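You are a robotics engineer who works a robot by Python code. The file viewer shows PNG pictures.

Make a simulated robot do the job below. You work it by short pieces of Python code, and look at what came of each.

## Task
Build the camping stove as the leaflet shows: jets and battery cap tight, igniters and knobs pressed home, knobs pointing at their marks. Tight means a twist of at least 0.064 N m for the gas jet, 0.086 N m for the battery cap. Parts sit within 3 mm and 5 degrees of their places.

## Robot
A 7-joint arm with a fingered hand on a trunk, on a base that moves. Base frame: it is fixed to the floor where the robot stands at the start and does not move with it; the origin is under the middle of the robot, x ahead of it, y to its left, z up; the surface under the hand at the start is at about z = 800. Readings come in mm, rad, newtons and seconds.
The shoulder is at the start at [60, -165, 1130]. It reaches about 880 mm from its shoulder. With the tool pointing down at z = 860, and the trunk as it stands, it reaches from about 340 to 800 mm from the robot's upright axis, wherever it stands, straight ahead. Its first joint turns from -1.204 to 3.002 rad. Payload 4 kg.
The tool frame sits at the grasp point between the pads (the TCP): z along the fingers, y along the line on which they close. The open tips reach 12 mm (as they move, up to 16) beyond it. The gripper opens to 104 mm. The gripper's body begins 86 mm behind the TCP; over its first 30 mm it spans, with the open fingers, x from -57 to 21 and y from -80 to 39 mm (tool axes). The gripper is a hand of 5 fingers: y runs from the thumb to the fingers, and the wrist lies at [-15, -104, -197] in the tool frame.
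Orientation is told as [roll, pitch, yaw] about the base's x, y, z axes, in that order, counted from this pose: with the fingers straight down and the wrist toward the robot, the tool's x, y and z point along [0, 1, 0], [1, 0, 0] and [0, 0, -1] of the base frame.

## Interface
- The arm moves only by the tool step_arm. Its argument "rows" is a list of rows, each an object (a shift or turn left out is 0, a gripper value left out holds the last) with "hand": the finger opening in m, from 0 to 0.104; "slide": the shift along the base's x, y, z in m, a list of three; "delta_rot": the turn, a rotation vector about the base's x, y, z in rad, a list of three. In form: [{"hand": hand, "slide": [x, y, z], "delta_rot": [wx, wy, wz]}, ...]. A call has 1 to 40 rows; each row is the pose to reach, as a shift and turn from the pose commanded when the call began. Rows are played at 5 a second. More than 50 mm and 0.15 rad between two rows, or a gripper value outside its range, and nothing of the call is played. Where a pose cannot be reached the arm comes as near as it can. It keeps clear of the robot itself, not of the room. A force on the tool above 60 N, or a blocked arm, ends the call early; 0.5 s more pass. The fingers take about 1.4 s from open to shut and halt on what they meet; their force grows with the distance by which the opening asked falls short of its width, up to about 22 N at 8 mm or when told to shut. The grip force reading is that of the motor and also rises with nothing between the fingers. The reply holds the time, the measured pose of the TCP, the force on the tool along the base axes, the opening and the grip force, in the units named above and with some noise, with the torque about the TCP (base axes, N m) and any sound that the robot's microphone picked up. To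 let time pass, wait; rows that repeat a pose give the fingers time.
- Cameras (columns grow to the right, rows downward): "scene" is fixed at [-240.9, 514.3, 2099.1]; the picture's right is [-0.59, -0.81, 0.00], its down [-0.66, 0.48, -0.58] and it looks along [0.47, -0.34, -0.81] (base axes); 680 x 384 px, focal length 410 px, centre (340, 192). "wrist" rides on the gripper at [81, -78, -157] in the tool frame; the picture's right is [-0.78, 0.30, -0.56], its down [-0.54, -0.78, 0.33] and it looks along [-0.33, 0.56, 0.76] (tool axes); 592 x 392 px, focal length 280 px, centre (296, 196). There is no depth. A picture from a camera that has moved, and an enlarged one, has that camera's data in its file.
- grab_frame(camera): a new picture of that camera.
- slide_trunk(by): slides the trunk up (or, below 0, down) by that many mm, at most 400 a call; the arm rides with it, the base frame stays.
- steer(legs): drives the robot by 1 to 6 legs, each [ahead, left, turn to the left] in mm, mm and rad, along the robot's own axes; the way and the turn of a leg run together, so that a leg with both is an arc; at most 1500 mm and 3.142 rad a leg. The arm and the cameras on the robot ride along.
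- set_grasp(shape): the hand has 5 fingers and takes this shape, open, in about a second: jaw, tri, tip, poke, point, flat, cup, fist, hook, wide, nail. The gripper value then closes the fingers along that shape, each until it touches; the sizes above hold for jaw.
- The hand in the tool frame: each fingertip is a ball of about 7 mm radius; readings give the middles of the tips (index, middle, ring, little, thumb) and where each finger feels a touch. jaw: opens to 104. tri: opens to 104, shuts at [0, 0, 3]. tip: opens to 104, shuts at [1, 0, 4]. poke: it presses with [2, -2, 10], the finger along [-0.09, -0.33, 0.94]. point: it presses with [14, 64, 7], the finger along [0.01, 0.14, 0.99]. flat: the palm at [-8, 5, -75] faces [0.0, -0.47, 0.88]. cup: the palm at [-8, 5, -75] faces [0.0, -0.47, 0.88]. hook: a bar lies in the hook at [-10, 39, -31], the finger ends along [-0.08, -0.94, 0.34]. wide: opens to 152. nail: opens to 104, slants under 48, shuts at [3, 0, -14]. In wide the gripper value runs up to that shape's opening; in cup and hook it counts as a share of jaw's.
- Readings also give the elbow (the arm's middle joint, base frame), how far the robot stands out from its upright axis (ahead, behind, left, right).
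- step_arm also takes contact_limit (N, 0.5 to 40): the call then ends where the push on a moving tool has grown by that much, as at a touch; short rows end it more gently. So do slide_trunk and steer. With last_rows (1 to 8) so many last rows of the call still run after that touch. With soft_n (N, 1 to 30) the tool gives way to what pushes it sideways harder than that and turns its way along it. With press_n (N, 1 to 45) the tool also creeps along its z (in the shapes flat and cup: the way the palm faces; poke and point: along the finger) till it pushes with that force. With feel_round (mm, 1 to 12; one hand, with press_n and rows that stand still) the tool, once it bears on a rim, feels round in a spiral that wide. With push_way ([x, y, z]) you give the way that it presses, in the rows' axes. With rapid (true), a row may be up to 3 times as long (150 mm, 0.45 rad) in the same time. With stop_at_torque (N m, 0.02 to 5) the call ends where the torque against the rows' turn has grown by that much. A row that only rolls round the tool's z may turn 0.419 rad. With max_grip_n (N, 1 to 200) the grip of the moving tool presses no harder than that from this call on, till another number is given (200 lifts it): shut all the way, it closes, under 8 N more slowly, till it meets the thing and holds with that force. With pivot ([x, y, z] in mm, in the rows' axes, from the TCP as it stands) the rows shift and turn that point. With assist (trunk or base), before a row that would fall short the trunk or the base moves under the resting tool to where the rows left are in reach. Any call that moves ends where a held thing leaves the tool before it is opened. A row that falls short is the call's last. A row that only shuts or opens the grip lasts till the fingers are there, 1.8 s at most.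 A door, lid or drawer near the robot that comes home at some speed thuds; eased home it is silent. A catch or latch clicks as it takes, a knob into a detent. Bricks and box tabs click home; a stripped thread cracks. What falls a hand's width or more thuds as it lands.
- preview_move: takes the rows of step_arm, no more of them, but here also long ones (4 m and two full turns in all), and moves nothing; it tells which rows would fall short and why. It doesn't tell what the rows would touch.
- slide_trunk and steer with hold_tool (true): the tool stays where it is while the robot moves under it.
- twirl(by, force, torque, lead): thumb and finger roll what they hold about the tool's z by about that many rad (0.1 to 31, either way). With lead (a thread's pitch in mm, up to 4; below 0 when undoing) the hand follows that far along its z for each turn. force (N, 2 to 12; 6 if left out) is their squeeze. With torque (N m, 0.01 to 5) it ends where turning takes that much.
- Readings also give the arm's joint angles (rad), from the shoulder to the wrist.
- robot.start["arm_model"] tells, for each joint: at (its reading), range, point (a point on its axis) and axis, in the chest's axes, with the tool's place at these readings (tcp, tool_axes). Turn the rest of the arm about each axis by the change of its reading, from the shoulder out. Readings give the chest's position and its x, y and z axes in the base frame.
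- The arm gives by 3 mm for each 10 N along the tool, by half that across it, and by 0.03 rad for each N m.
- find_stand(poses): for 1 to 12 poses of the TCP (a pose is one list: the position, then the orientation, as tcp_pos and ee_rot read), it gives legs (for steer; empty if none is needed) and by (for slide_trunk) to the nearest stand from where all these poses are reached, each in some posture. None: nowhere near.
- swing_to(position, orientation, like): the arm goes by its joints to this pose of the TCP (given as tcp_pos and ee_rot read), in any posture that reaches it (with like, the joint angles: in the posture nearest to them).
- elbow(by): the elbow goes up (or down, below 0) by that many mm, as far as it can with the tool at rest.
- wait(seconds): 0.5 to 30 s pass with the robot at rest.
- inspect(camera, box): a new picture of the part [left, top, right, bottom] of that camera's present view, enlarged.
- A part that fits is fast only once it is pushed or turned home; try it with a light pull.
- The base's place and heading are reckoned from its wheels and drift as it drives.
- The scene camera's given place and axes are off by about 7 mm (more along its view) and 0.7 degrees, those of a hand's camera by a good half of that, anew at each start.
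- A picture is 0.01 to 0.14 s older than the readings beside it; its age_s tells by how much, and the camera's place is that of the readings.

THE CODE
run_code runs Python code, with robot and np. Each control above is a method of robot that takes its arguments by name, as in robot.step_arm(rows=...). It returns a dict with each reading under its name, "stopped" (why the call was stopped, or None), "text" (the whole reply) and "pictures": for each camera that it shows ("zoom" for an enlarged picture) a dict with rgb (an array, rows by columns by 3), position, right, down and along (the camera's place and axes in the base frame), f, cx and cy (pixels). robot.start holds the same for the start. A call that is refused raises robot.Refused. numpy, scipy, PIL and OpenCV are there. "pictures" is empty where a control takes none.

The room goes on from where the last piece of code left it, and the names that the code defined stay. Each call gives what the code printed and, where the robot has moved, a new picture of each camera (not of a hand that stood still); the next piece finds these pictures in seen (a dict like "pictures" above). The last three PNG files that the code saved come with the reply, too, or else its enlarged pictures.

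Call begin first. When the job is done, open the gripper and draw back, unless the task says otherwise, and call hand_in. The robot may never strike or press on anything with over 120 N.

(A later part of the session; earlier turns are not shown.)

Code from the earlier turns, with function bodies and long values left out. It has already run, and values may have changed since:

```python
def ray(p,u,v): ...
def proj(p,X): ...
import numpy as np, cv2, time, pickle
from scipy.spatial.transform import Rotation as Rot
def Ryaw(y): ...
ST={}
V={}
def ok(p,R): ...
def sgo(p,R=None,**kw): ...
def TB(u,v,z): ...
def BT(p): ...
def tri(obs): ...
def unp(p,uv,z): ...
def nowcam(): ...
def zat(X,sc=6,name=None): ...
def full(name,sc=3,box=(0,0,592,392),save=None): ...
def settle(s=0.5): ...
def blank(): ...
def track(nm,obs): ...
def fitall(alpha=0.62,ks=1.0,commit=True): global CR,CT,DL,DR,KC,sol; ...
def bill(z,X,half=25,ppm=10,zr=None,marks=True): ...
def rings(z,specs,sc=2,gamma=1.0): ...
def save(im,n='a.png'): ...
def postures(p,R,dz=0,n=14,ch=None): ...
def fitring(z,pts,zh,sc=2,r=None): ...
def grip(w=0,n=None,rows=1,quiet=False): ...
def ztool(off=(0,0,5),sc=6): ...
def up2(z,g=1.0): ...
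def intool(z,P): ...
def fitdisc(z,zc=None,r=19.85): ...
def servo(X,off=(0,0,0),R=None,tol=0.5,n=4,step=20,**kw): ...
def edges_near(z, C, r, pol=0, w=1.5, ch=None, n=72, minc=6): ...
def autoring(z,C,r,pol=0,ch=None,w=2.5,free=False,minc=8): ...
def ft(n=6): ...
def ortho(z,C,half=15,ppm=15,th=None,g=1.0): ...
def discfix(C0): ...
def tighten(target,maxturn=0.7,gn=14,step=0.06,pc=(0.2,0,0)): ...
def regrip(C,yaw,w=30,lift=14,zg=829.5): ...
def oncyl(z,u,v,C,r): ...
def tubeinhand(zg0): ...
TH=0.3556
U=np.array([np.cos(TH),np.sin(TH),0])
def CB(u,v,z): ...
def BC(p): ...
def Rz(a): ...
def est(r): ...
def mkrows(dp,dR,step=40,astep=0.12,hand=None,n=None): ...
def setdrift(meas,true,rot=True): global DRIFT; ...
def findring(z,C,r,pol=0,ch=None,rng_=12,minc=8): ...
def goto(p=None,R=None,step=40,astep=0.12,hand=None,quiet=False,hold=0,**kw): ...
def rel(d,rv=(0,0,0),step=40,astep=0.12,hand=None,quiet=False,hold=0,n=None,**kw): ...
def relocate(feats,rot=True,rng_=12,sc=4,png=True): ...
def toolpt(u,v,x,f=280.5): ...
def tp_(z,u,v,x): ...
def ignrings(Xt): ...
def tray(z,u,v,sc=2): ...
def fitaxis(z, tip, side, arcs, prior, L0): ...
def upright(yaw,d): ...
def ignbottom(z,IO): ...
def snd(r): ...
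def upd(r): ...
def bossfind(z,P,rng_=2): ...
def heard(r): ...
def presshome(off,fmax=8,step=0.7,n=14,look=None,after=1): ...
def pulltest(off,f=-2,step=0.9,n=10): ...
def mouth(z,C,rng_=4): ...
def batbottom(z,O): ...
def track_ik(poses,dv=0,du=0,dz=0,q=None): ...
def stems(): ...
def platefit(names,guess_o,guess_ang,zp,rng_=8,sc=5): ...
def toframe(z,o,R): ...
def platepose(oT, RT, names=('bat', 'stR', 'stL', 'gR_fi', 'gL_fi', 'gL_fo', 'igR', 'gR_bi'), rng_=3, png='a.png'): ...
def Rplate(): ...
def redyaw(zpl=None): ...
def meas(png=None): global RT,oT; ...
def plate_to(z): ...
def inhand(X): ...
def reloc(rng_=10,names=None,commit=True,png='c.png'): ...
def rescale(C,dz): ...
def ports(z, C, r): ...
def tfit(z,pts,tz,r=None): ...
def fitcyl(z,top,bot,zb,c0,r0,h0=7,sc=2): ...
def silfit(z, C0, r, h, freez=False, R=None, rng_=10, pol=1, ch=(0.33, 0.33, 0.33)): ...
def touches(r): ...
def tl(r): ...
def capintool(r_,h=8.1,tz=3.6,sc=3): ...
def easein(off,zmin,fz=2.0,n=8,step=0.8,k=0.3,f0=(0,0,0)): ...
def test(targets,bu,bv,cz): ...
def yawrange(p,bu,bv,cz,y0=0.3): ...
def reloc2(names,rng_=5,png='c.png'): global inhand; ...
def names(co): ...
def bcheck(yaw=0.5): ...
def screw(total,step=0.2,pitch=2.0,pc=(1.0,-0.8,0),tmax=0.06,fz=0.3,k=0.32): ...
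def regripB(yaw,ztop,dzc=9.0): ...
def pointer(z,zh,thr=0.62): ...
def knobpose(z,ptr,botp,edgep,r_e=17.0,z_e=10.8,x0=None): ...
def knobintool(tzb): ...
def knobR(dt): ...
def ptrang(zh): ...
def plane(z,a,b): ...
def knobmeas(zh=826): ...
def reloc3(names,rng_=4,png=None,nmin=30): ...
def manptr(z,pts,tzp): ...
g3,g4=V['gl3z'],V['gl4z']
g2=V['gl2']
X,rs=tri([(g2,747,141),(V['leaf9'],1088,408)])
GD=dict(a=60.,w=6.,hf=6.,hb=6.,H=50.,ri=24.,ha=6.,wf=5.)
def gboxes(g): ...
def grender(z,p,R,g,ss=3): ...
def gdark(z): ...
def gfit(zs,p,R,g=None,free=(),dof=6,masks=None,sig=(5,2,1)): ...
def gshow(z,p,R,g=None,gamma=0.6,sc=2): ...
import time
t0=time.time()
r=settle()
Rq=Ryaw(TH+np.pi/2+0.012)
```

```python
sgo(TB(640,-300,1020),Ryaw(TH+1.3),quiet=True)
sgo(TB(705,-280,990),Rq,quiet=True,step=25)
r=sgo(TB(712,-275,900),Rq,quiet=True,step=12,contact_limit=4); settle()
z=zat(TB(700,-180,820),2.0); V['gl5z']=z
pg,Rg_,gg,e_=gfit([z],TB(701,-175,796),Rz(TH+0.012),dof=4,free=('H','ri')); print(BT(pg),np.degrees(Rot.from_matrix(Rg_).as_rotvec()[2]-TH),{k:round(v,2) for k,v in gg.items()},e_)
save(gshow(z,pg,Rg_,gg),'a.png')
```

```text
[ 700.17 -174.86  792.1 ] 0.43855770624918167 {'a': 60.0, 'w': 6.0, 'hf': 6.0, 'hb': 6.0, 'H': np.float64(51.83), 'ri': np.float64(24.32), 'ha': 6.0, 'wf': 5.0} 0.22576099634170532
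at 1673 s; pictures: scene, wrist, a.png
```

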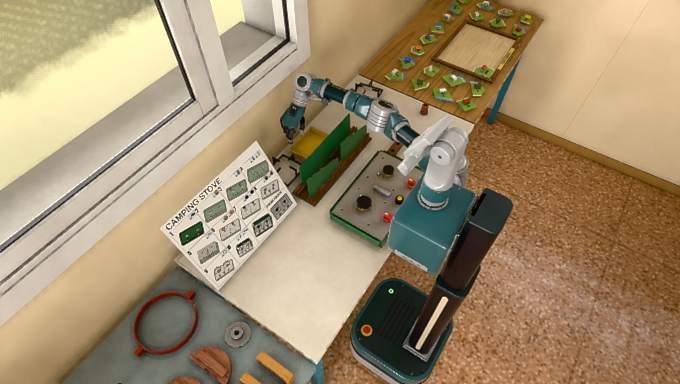

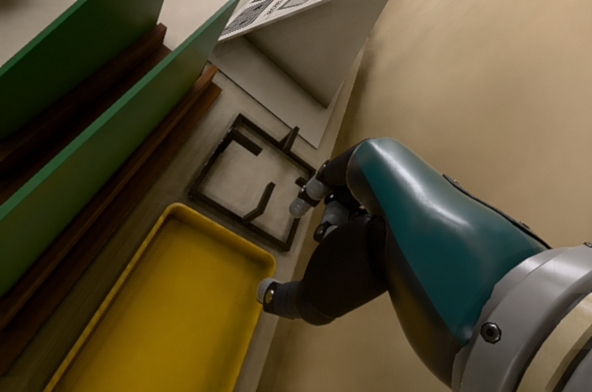

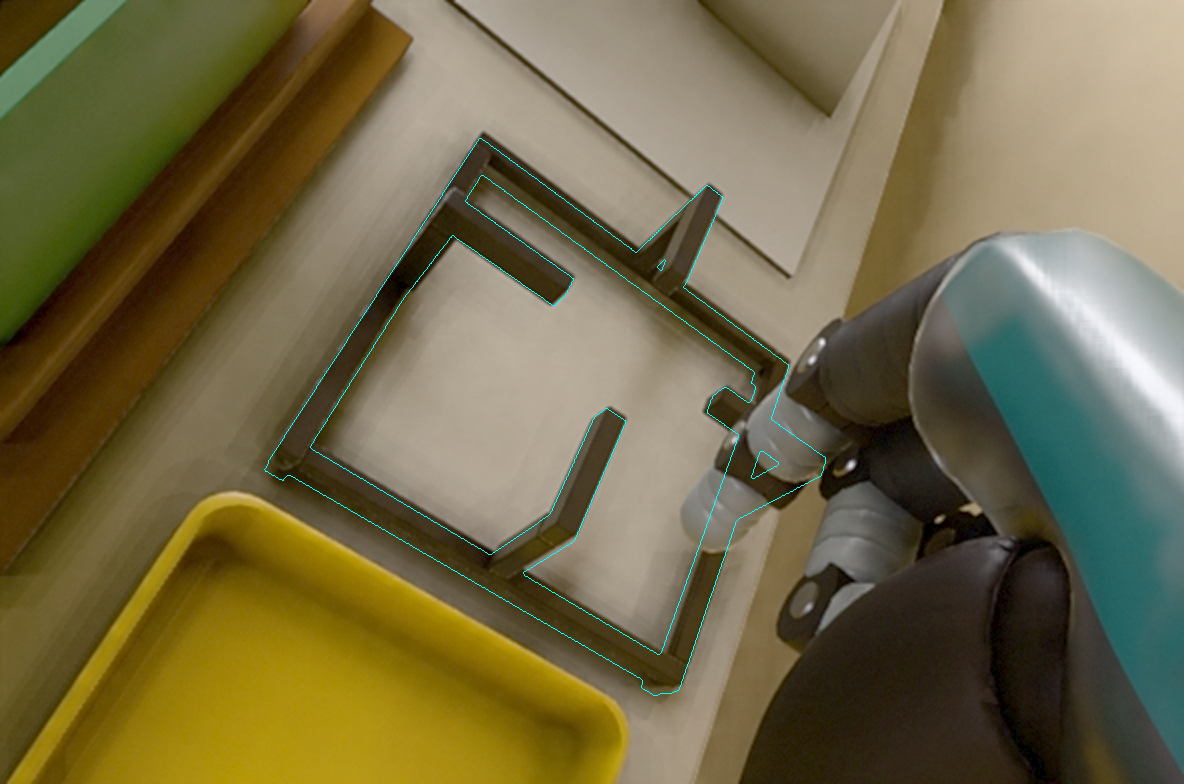

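```python
grip(6,quiet=True); r=settle(); tl(r)
GA=TB(700.6,-217,846)
r=goto((GA[0],GA[1],875),Rq,step=8,contact_limit=3,quiet=True); assert not r['stopped']; settle()
z=ztool((0,0,25),4); V['gl6z']=z
save(gshow(z,pg,Rg_,gg),'a.png')
```

```text
1674.5 900.4 [0.14, 0.07, 0.33] 3.5 0.2 [] [[1.1, 9.5, 4.5], [-9.1, -3.6, -47.2], [-1.0, -11.0, 3.4]]
at 1679 s; pictures: scene, wrist, a.png
```

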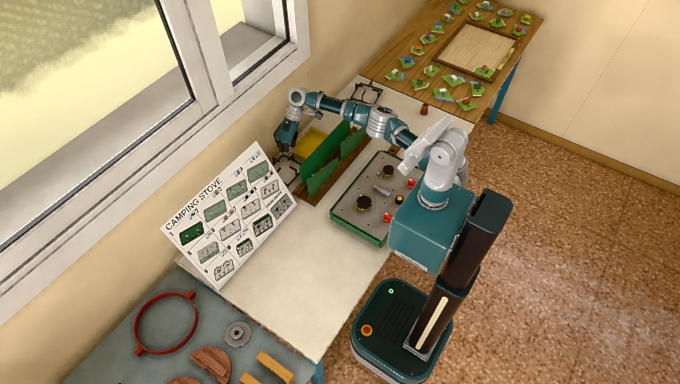

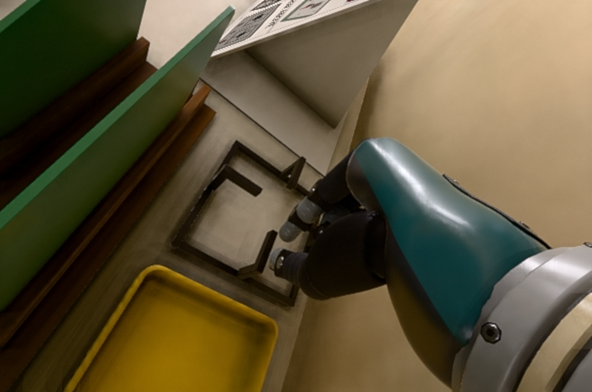

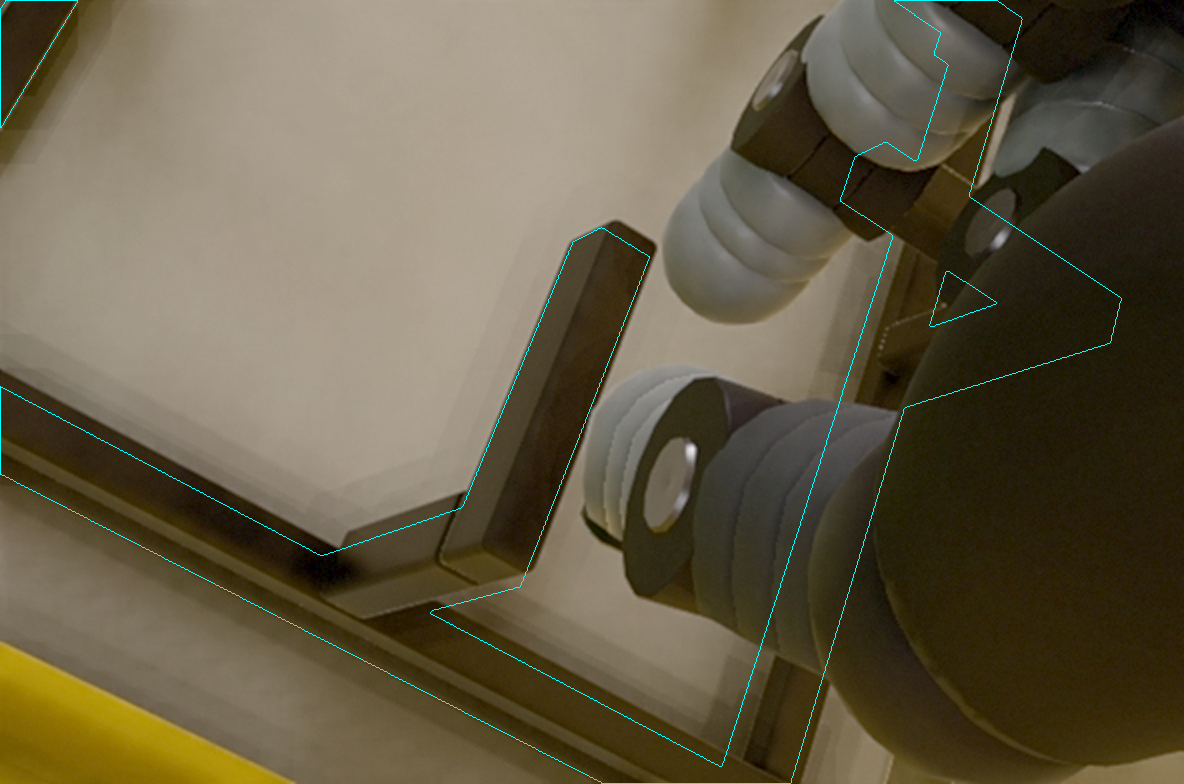

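```python
z=V['gl6z']
for zh in (844,846,848,850):
    P=np.array([BT(x) for x in unp(z,np.array([(615,219),(658,247),(485,545),(532,572)])/2,zh)]); print(zh,'tip',P[:2].mean(0),'outer',P[2:].mean(0),'L',np.linalg.norm(P[:2].mean(0)-P[2:].mean(0)).round(2),'w',np.linalg.norm(P[0]-P[1]).round(2),np.linalg.norm(P[2]-P[3]).round(2))
for a_,b_ in (((615,219),(610,407)),((658,247),(626,418))):
    X,rs=tri([(z,a_[0]/2,a_[1]/2),(V['gl5z'],b_[0]/2,b_[1]/2)]); print(BT(X),rs)
for a_,b_ in (((615,219),(678,450)),((658,247),(703,450))):
    X,rs=tri([(z,a_[0]/2,a_[1]/2),(V['gl3z'],b_[0]/2,b_[1]/2)]); print(BT(X),rs)
for a_,b_ in (((615,219),(701,424)),((658,247),(716,407))):
    X,rs=tri([(z,a_[0]/2,a_[1]/2),(V['gl4z'],b_[0]/2,b_[1]/2)]); print(BT(X),rs)
```

```text
844 tip [ 701.02 -197.73  844.  ] outer [ 701.46 -233.09  844.  ] L 35.36 w 5.46 5.32
846 tip [ 700.23 -198.79  846.  ] outer [ 700.66 -233.78  846.  ] L 34.99 w 5.41 5.26
848 tip [ 699.43 -199.84  848.  ] outer [ 699.85 -234.46  848.  ] L 34.62 w 5.35 5.2
850 tip [ 698.63 -200.9   850.  ] outer [ 699.05 -235.15  850.  ] L 34.25 w 5.29 5.15
[ 698.92 -196.65  841.81] [0.21 0.21]
[ 703.35 -198.01  843.91] [0.45 0.45]
[ 697.52 -198.65  845.85] [0.05 0.05]
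[ 702.46 -199.02  846.41] [0.28 0.28]
[ 697.88 -199.65  847.81] [0.99 0.99]
[ 702.64 -200.07  848.39] [0.65 0.65]
at 1679 s; pictures: none, as the robot has not moved
```

```python
servo(TB(700,-217,866),(0.1,-0.7,3.8),Rq,n=3,step=4,contact_limit=2)
r=rel((0,0,-20),step=1.5,contact_limit=1.5,quiet=True); r=settle(); tl(r)
r=rel((0,0,-0.6),quiet=True); r=settle(); tl(r)
tt=[np.array(t) for t in r.get('touch',[]) if t is not None]; print([BT(ST['p']+ST['R']@t) for t in tt])
z=ztool((0,0,10),4); V['gl7z']=z; save(rings(z,[],2,0.6),'a.png')
```

```text
servo 1 err [-0.05  0.35 -0.23] rot [-1.82 -0.38 -4.46] mrad
 t 1682.3 p [730.7  39.8 859.6] e [-0.   -0.    1.94] raw [725.6, 54.0, 862.7] F [-0.5, 0.3, -0.4] T [-0.01, -0.02, 0.0] w 4.2 g 0.1 stop: stopped in row 10: the force on the tool changed by as much as was asked; the commanded pose now lies on the row's line, as far along as the tool got
    | stops so far: 1, the hardest at 63 N
    | stopped in row 10: the force on the tool changed by as much as was asked; the commanded pose now lies on the row's line, as far along as the tool got
1682.8 859.7 [-0.05, 0.05, -0.16] 4.3 0.1 [] [[1.9, 9.1, 3.8], [-9.1, -3.6, -47.2], [-1.0, -11.0, 3.4]]
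1683.7 859.0 [0.03, 0.55, 1.17] 4.3 0.0 [[1.9, 12.1, 12.5], [2.3, -13.8, 11.9]] [[1.9, 9.1, 3.8], [-9.1, -3.6, -47.2], [-1.0, -11.0, 3.4]]
[array([ 696.58, -204.16,  846.55]), array([ 696.63, -230.06,  847.11])]
at 1684 s; pictures: scene, wrist, a.png
```

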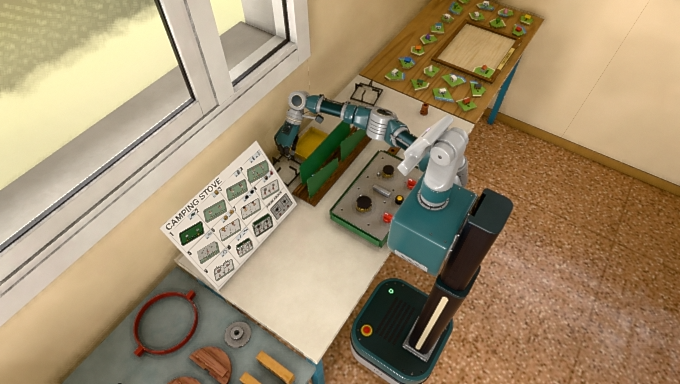

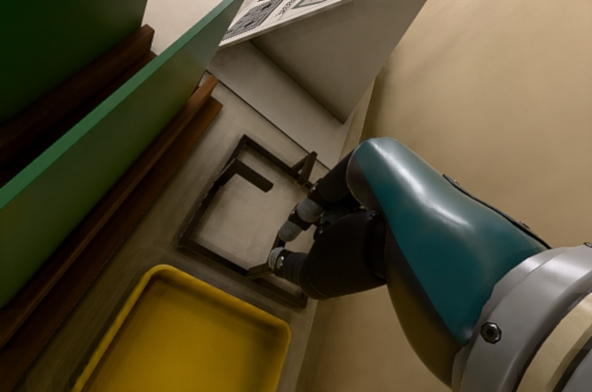

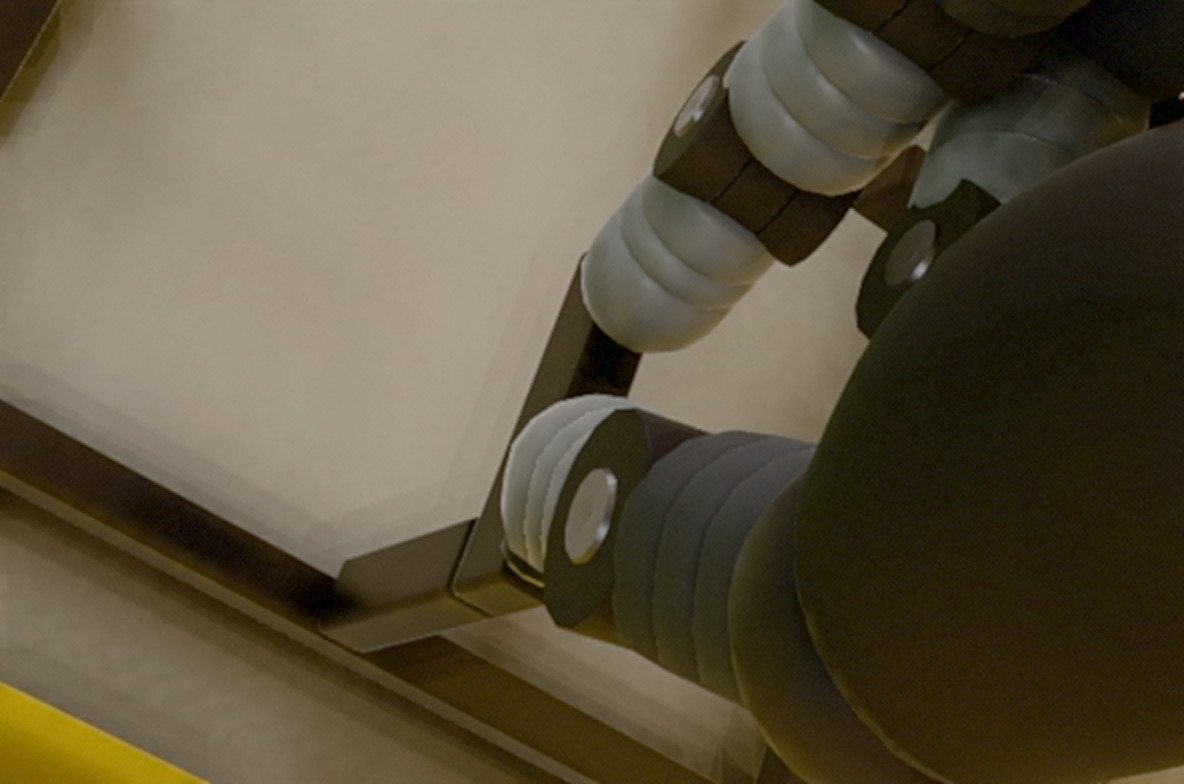

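```python
rel((0,0,8),quiet=True); grip(46,quiet=True); r=settle(); tl(r)
servo(TB(700,-216.6,860),(0.4,-0.7,3.6),Rq,n=3,step=4,contact_limit=2)
servo(TB(700,-216.6,843.4),(0.4,-0.7,3.6),Rq,n=4,step=3,contact_limit=2)
z=ztool((0,0,5),4); V['gl8z']=z; save(rings(z,[],2,0.6),'a.png')
```

```text
1685.9 866.7 [-0.13, 0.16, -0.08] 43.2 0.1 [] [[0.3, 30.3, 3.7], [-9.1, -3.6, -47.2], [0.1, -31.4, 2.5]]
servo 2 err [0.21 0.78 0.47] rot [-0.46 -1.08 -4.76] mrad
servo 2 err [ 0.11 -0.05  0.46] rot [-1.99 -0.49 -4.16] mrad
at 1692 s; pictures: scene, wrist, a.png
```

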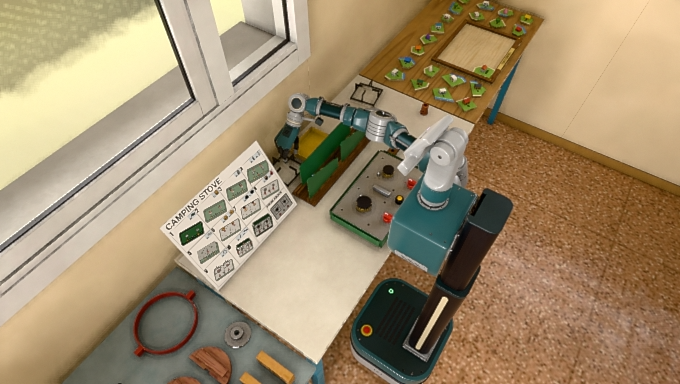

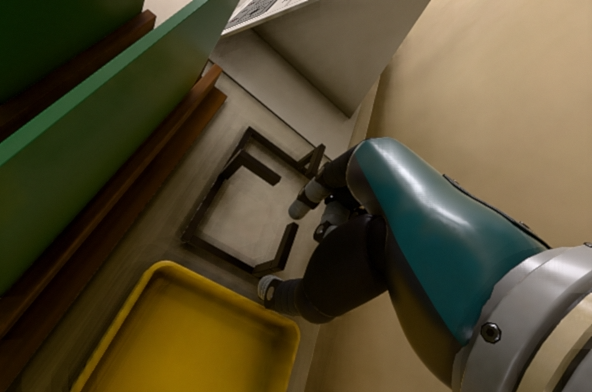

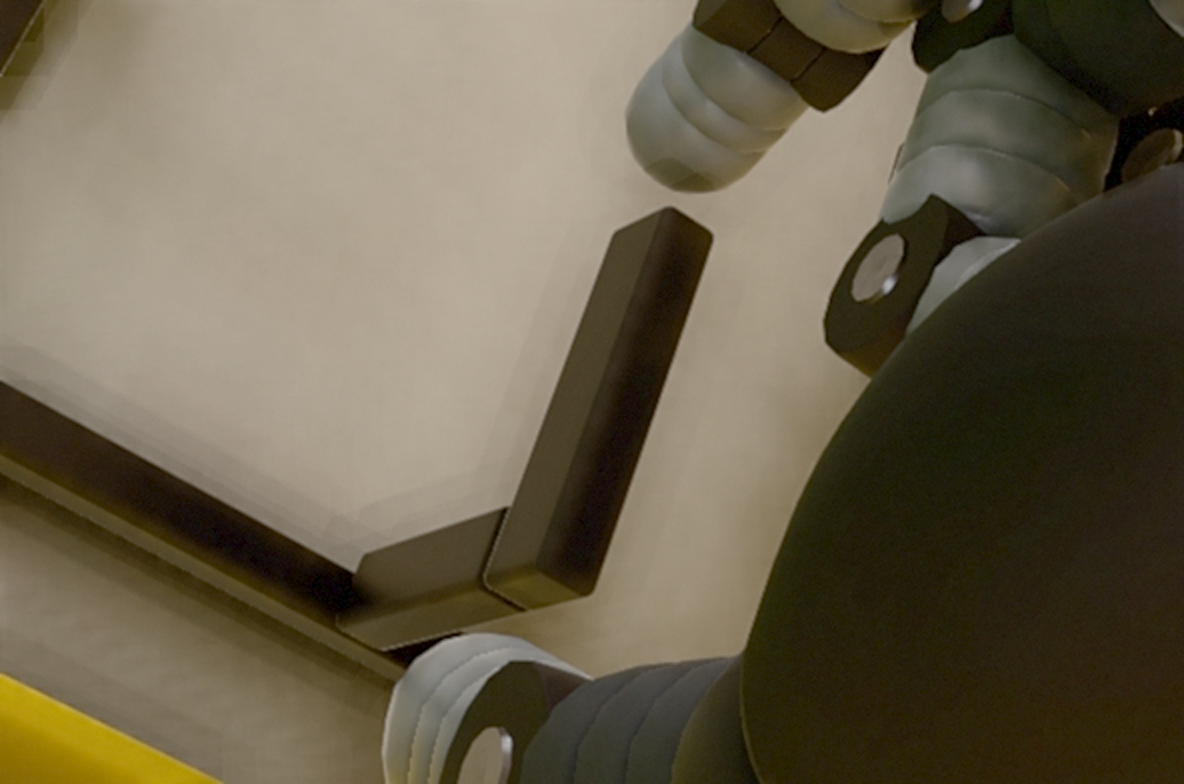

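```python
q=toframe(z,z['tp'],z['tR']); tzt=ST['p'][2]-846.8
P=unp(q,np.array([(668,205),(714,236),(538,562),(596,594)])/2,tzt); print(tzt,P,P[:2].mean(0),P[2:].mean(0))
for tz_ in (tzt+5,tzt+6,tzt+7): print(tz_,unp(q,np.array([(612,234),(484,579)])/2,tz_))
print('index ball from image',unp(q,np.array([(692,126)])/2,3.7))
```

```text
-0.25429213938684825 [[  2.11  17.3   -0.25]
 [ -3.23  17.16  -0.25]
 [  2.38 -17.5   -0.25]
 [ -3.49 -17.48  -0.25]] [-0.56 17.23 -0.25] [ -0.55 -17.49  -0.25]
4.745707860613152 [[  4.03  14.63   4.75]
 [  4.09 -19.04   4.75]]
5.745707860613152 [[  3.58  15.2    5.75]
 [  3.65 -18.67   5.75]]
6.745707860613152 [[  3.13  15.77   6.75]
 [  3.2  -18.3    6.75]]
index ball from image [[ 0.64 28.38  3.7 ]]
at 1692 s; pictures: none, as the robot has not moved
```

```python
rel(ST['R']@np.array([-0.8,0,0.3]),quiet=True); settle(); f0=ft(3); print(f0)
r=grip(0,5,quiet=True); r=settle(); tl(r); r=grip(0,15,quiet=True); r=settle(); r=settle(); tl(r)
za=ztool((0,25,20),1.8); zgr=ST['p'][2]
r=rel((0,0,12),step=3,quiet=True); tl(r)
for i in range(3): r=settle(1.0); tl(r); print(r['torque'])
zb_=ztool((0,25,20),1.8)
save(rings(za,[],2,0.6),'a.png'); save(rings(zb_,[],2,0.6),'b.png')
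```

```text
(array([-0.09,  0.12,  0.14]), array([ 0.02,  0.01, -0.01]), np.float64(0.004714045207910317))
1696.8 846.7 [0.26, 0.1, 0.04] 29.0 5.5 [[-0.1, 17.1, 2.9], [-0.6, -19.0, 2.2]] [[-0.4, 22.6, 4.2], [-8.8, -3.6, -56.0], [0.2, -25.2, 3.4]]
1698.5 846.4 [0.53, -0.41, 0.1] 27.8 14.8 [[-0.1, 17.2, 4.2], [-0.5, -18.4, 3.5]] [[0.0, 20.8, 4.2], [-9.5, -2.8, -58.5], [0.1, -23.3, 1.9]]
1699.6 858.1 None 27.7 14.7 [[0.3, 17.4, 3.9], [-0.1, -19.4, 3.5]] [[0.0, 20.8, 4.2], [-9.5, -2.8, -58.5], [0.1, -23.3, 1.9]]
1700.6 858.2 [0.09, 0.04, -2.29] 27.7 15.2 [[-0.5, 16.7, 4.1], [-0.2, -18.1, 2.6]] [[0.0, 20.8, 4.2], [-9.5, -2.8, -58.5], [0.1, -23.3, 1.9]]
[-0.05, -0.04, -0.01]
1701.6 858.2 [-0.33, 0.25, -2.34] 27.6 15.0 [[0.1, 18.0, 4.5], [1.0, -17.5, 2.8]] [[0.1, 22.1, 4.2], [-9.5, -2.8, -58.5], [1.0, -22.7, 3.0]]
[-0.09, -0.05, 0.03]
1702.6 858.2 [0.1, -0.12, -2.22] 27.6 14.8 [[-0.4, 18.8, 3.7], [0.4, -17.8, 2.6]] [[0.1, 22.1, 4.2], [-9.5, -2.8, -58.5], [1.0, -22.7, 3.0]]
[-0.13, -0.05, -0.01]
at 1703 s; pictures: scene, wrist, a.png, b.png
```

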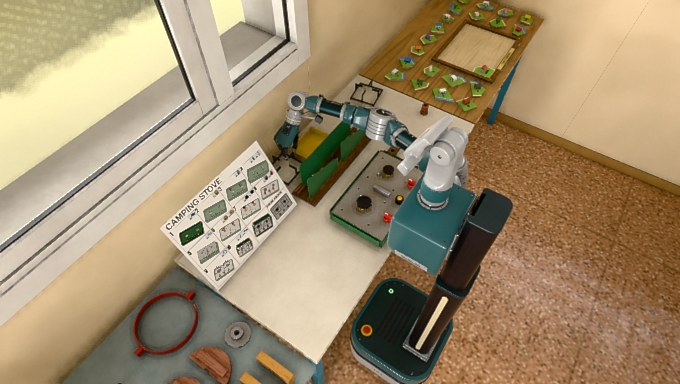

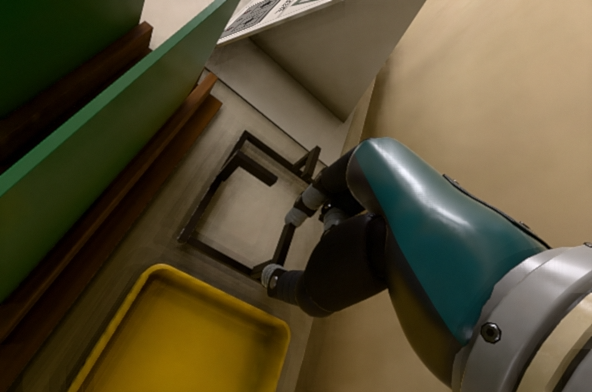

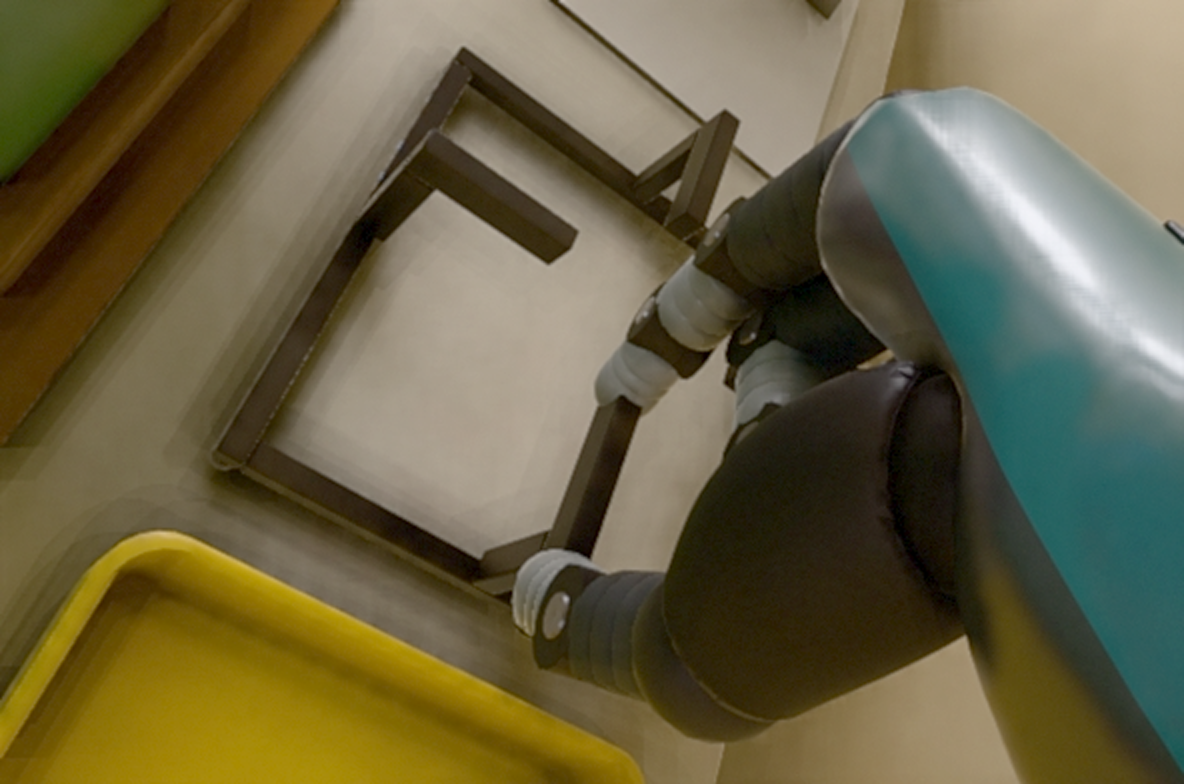

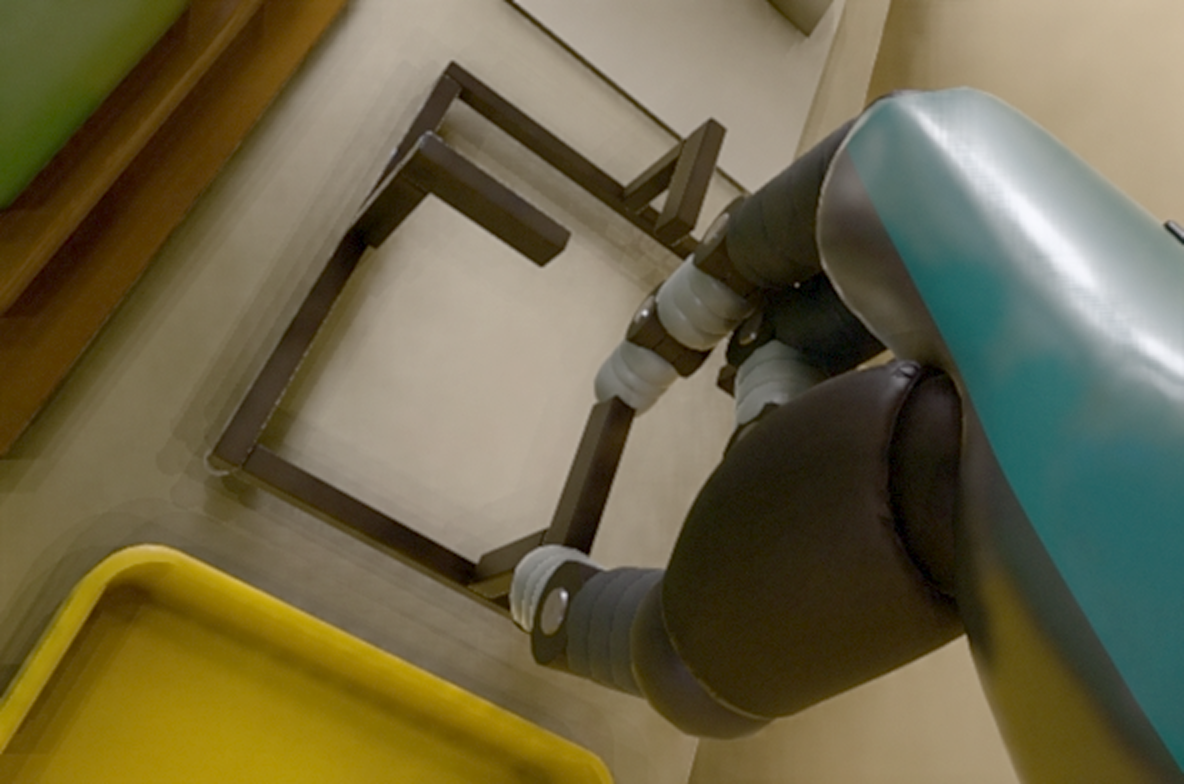

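```python
def trackpt(za,zb,pt,h=22):
    A=cv2.cvtColor(za['rgb'],cv2.COLOR_RGB2GRAY).astype(np.float32); B=cv2.cvtColor(zb['rgb'],cv2.COLOR_RGB2GRAY).astype(np.float32)
    x,y=int(pt[0]/2),int(pt[1]/2); T_=A[y-h:y+h,x-h:x+h]; s_=cv2.matchTemplate(B[y-h-12:y+h+12,x-h-12:x+h+12],T_,cv2.TM_CCOEFF_NORMED); j,i=np.unravel_index(s_.argmax(),s_.shape); return i-12,j-12
for i in range(6):
    r=settle(2.0); z=ztool((0,25,20),1.8); print(r['time'],r['width'],[t for t in r['touch'] if t],trackpt(zb_,z,(700,150)),trackpt(zb_,z,(540,240)),trackpt(zb_,z,(240,440)))
save(rings(z,[],2,0.6),'b.png')
```

```text
1704.6 27.6 [[-0.3, 17.4, 3.9], [1.6, -18.2, 2.4]] (np.int64(0), np.int64(0)) (np.int64(0), np.int64(0)) (np.int64(0), np.int64(0))
1706.6 27.6 [[0.1, 17.5, 3.8], [1.0, -17.6, 2.2]] (np.int64(0), np.int64(0)) (np.int64(0), np.int64(0)) (np.int64(0), np.int64(0))
1708.6 27.6 [[-0.2, 17.0, 4.5], [0.9, -17.8, 3.9]] (np.int64(0), np.int64(0)) (np.int64(0), np.int64(0)) (np.int64(0), np.int64(0))
1710.6 27.6 [[0.3, 18.6, 3.0], [-0.1, -18.6, 3.6]] (np.int64(-2), np.int64(-2)) (np.int64(-1), np.int64(1)) (np.int64(0), np.int64(4))
1712.6 27.6 [[0.2, 18.4, 3.6], [1.3, -17.7, 3.3]] (np.int64(0), np.int64(0)) (np.int64(0), np.int64(0)) (np.int64(0), np.int64(0))
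1714.6 27.6 [[0.1, 18.1, 4.7], [0.9, -18.1, 2.8]] (np.int64(0), np.int64(0)) (np.int64(0), np.int64(0)) (np.int64(0), np.int64(0))
at 1715 s; pictures: scene, wrist, b.png
```

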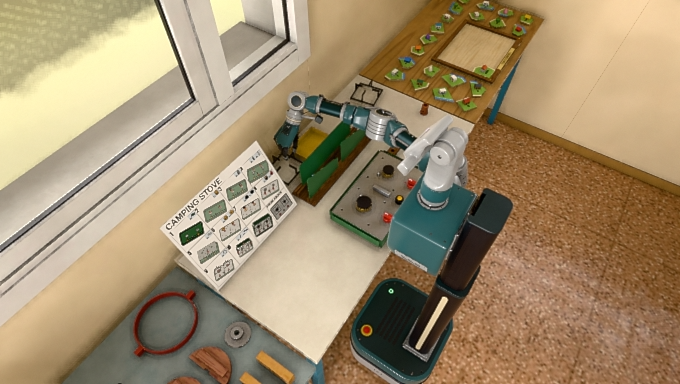

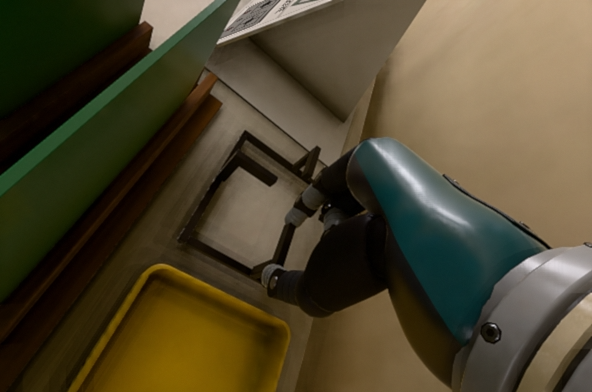

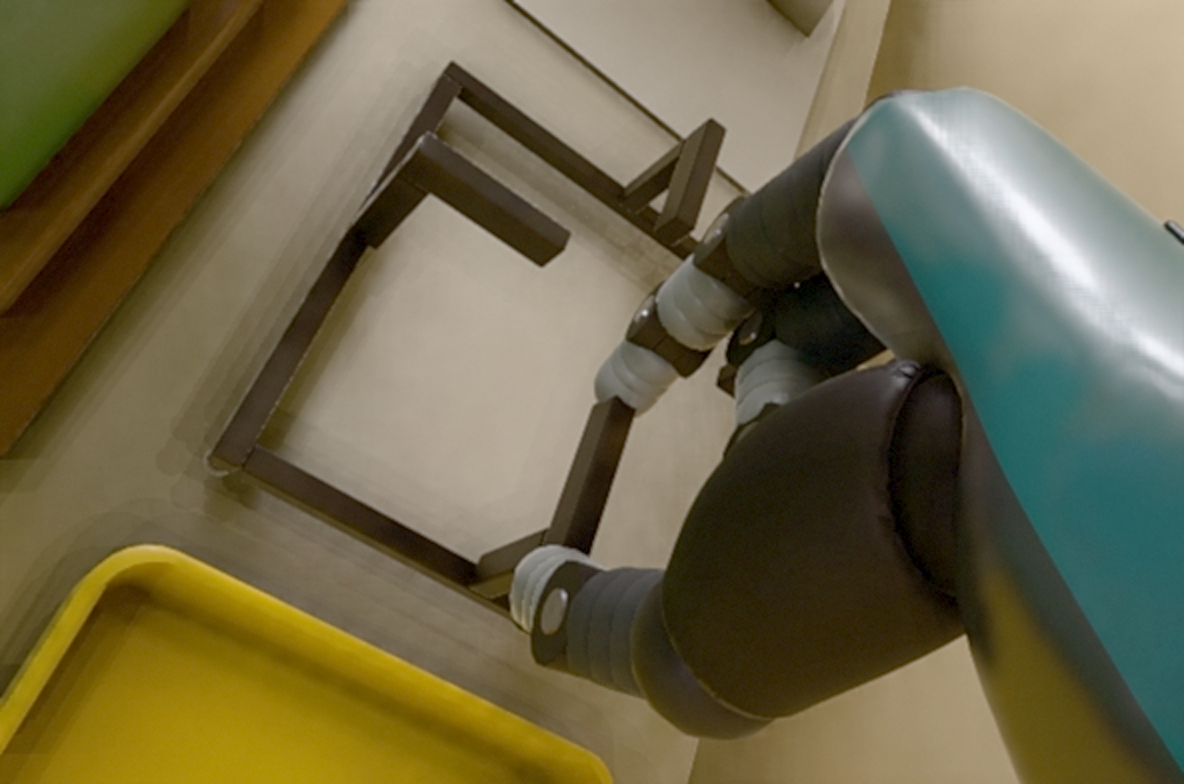

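```python
r=rel((0,0,40),step=8,quiet=True,contact_limit=4); assert not r['stopped']
r=sgo(TB(700,-270,915),None,step=10,quiet=True); tl(r)
r=sgo(TB(695,-280,1010),None,step=14,quiet=True); tl(r)
print(ok(TB(480,-380,1010),Rq), ok(CB(0,-132,900),Rq))
z=ztool((0,25,20),1.8); save(rings(z,[],1,0.6),'b.png')
```

```text
1718.4 915.6 None 27.7 15.0 [[-0.2, 18.2, 4.2], [0.5, -18.3, 2.9]] [[-0.1, 20.6, 4.6], [-9.5, -2.8, -58.5], [1.3, -22.9, 3.4]]
1720.5 1009.3 None 27.6 14.8 [[-0.1, 18.2, 4.6], [-0.8, -17.8, 3.5]] [[-0.5, 21.9, 4.3], [-9.5, -2.8, -58.5], [0.1, -23.5, 3.7]]
True True
at 1721 s; pictures: scene, wrist, b.png
```

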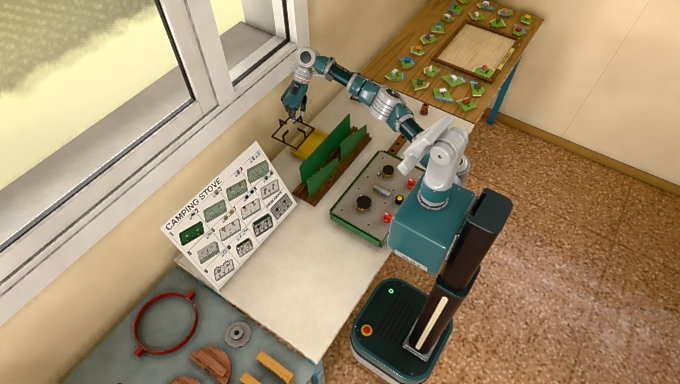

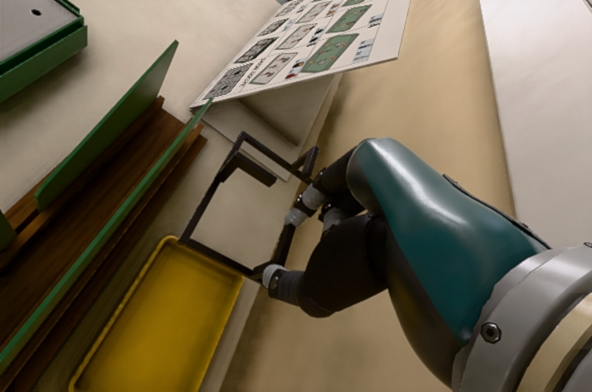

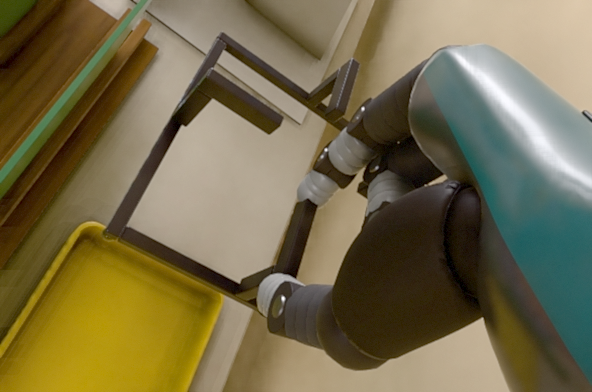

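```python
r=rel((0,0,12),step=12,quiet=True)
r=sgo(TB(400,-400,1022),Rq,step=18,quiet=True); tl(r)
r=sgo(CB(0,-132,965),Rq,step=14,quiet=True); r=settle(1.0); tl(r)
full('gh1',2,save='a.png')
z=ztool((0,25,20),1.8); V['gh1z']=z; save(rings(z,[],2,0.6),'b.png')
print(ST['r']['joint angles'],BT(np.array(ST['r']['elbow'])))
```

```text
1725.3 1023.5 None 27.6 15.3 [[-0.1, 17.8, 4.0], [0.5, -18.6, 2.3]] [[-0.5, 21.9, 4.3], [-9.5, -2.8, -58.5], [1.1, -23.5, 3.0]]
1728.8 966.6 [0.07, 0.17, -2.49] 27.6 14.5 [[-0.1, 18.4, 3.4], [-0.4, -17.9, 2.3]] [[-0.5, 21.9, 4.3], [-9.5, -2.8, -58.5], [0.1, -23.5, 2.8]]
[1.042, 1.81, -1.044, 2.11, 2.307, -1.333, -1.339] [  47.54 -578.87 1177.7 ]
at 1729 s; pictures: scene, wrist, a.png, b.png
```

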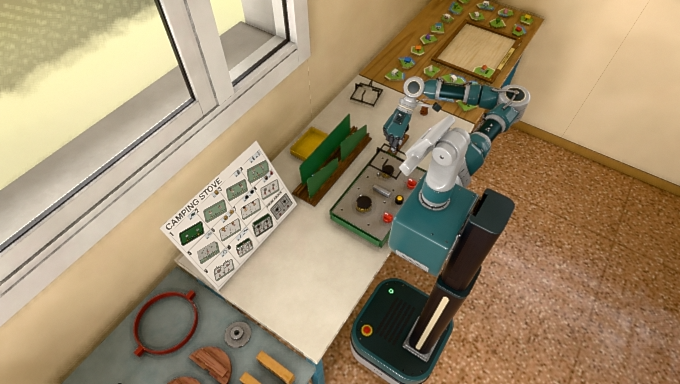

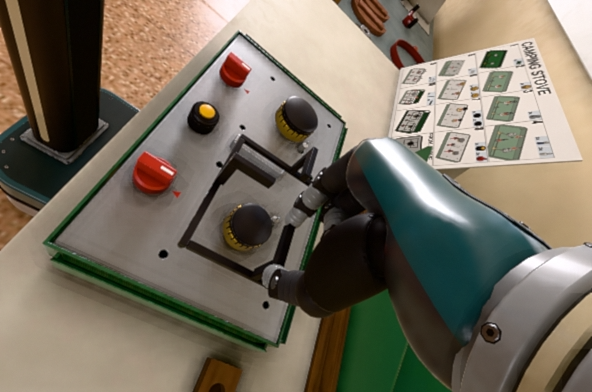

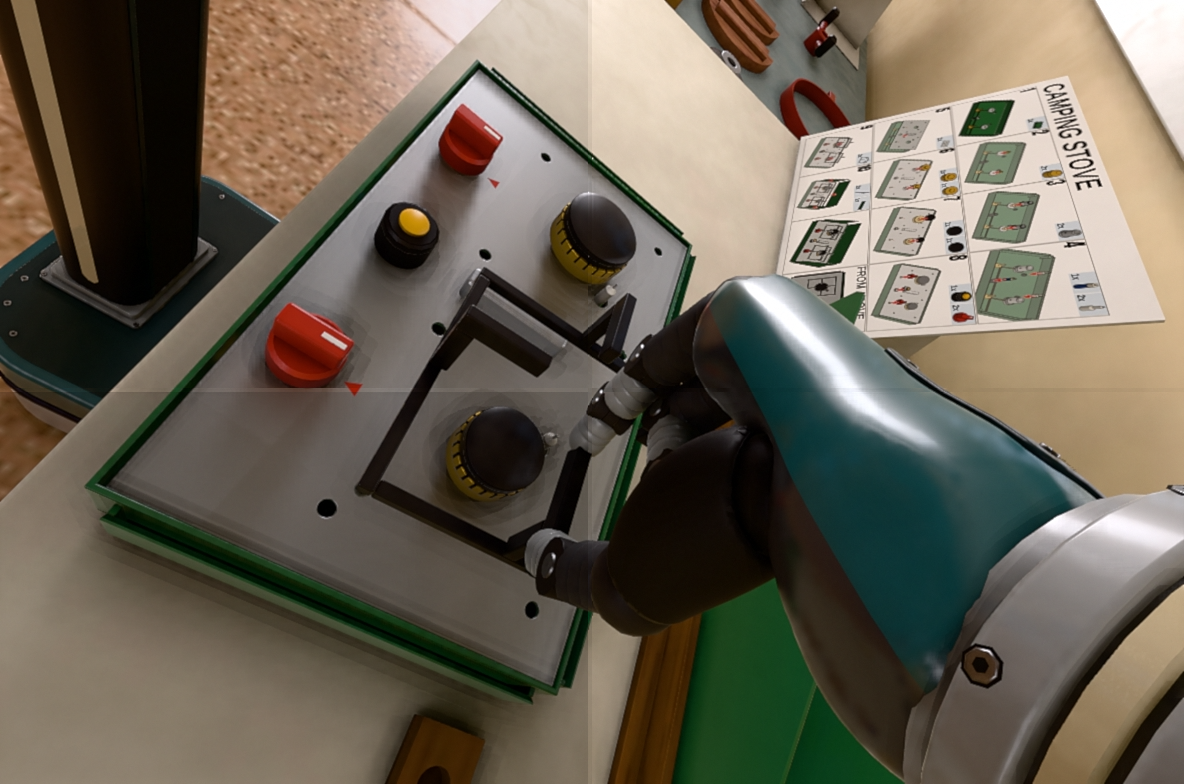

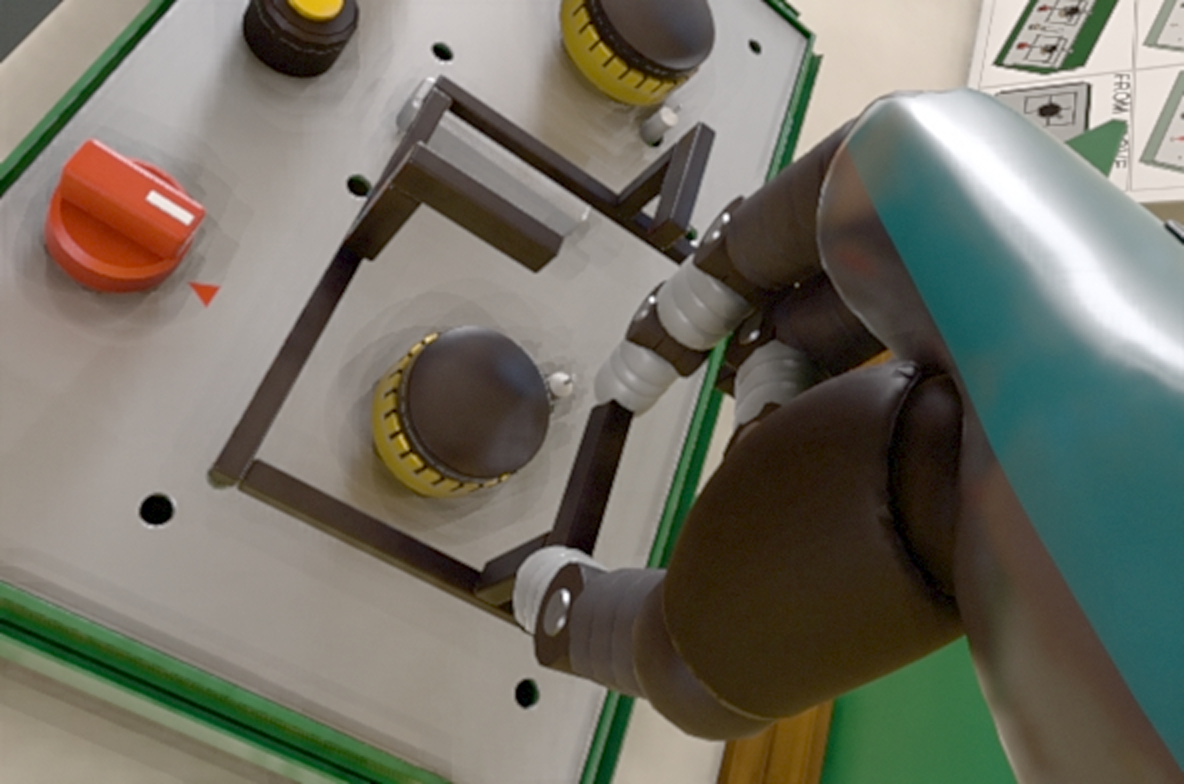

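```python
dz=reloc3(['gR_fo','gR_bo','gL_fi','gL_fo','gL_bo'])
HANDPOLY=np.array([[284,228],[283,212],[296,195],[303,183],[318,168],[352,140],[400,130],[592,240],[592,392],[440,392],[385,300],[310,305],[266,297],[258,280],[262,264],[276,261],[303,268],[300,250],[312,232],[300,226]],np.float32)
def handmask(z,poly=None):
    poly=HANDPOLY if poly is None else poly
    c_=nowcam(); P=np.array([ray(c_,*p)[0]+ray(c_,*p)[1]*200 for p in poly]); uv=proj(z,P)
    m=np.ones(z['rgb'].shape[:2],np.uint8); cv2.fillPoly(m,[np.round(uv).astype(np.int32)],0); return m
def stovemask(z,m,dz=0):
    a=np.linspace(0,2*np.pi,40); u=np.c_[np.cos(a),np.sin(a),0*a]
    for (cu,cv,r_,z0,z1) in [(0,-90,25,850,879),(0,90,31,850,879),(-99,0,17,848,873),(-103,90,19,848,879),(-103,-90,19,848,879),(27,63,7.5,848,870),(27,-63,7.5,848,870)]+[(su*57,sv,5.5,848,848) for su in(1,-1) for sv in (33,147,-33,-147)]:
        P=np.r_[CB(cu,cv,z0-dz)+u*r_,CB(cu,cv,z1-dz)+u*r_]; cv2.fillConvexPoly(m,np.round(cv2.convexHull(proj(z,P).astype(np.float32))).astype(np.int32),0)
    return m>0
def gviews():
    return [ztool(o,3) for o in ((38,0,40),(45,70,25),(15,85,15))]
zs=gviews(); ms=[stovemask(z,handmask(z),dz) for z in zs]
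GD=dict(a=59.7,w=5.4,hf=4.5,hb=6.,H=47.,ri=24.5,ha=6.5,wf=5.)
p0=ST['p']+ST['R']@np.array([0,41,49]); R0g=Rot.from_rotvec(-0.05*U).as_matrix()@Rz(TH+0.01)
pg,Rg_,gg,e_=gfit(zs,p0,R0g,GD,free=('H','ri','hb','ha'),masks=ms,sig=(8,4,2,1))
def ginfo(pg,Rg_,gg): print('case',BC(pg),'tool',ST['R'].T@(pg-ST['p']),'rot(u,v,z) deg',np.degrees(Rot.from_matrix(Rz(-TH)@Rg_).as_rotvec()),{k:round(float(v),2) for k,v in gg.items()})
ginfo(pg,Rg_,gg); print(e_)
for z,m,nm in zip(zs,ms,'abc'):
    im=gshow(z,pg,Rg_,gg); im[cv2.resize(m.astype(np.uint8),None,fx=2,fy=2)==0]//=2; save(im,nm+'.png')
```

```text
['gR_fo', 'gR_bo', 'gL_fi', 'gL_fo', 'gL_bo'] dz -1.64
drift [  5.17  -9.94 -13.19] res [ 0.18 -0.   -0.22 -0.06  0.14 -0.13 -0.04  0.16 -0.06  0.03]
case [  1.63 -94.72 914.93] tool [-0.79 38.76 51.97] rot(u,v,z) deg [-3.75 -1.43  0.82] {'a': 59.7, 'w': 5.4, 'hf': 4.5, 'hb': 4.42, 'H': 46.99, 'ri': 24.55, 'ha': 8.46, 'wf': 5.0}
0.04771329462528229
at 1729 s; pictures: a.png, b.png, c.png
```

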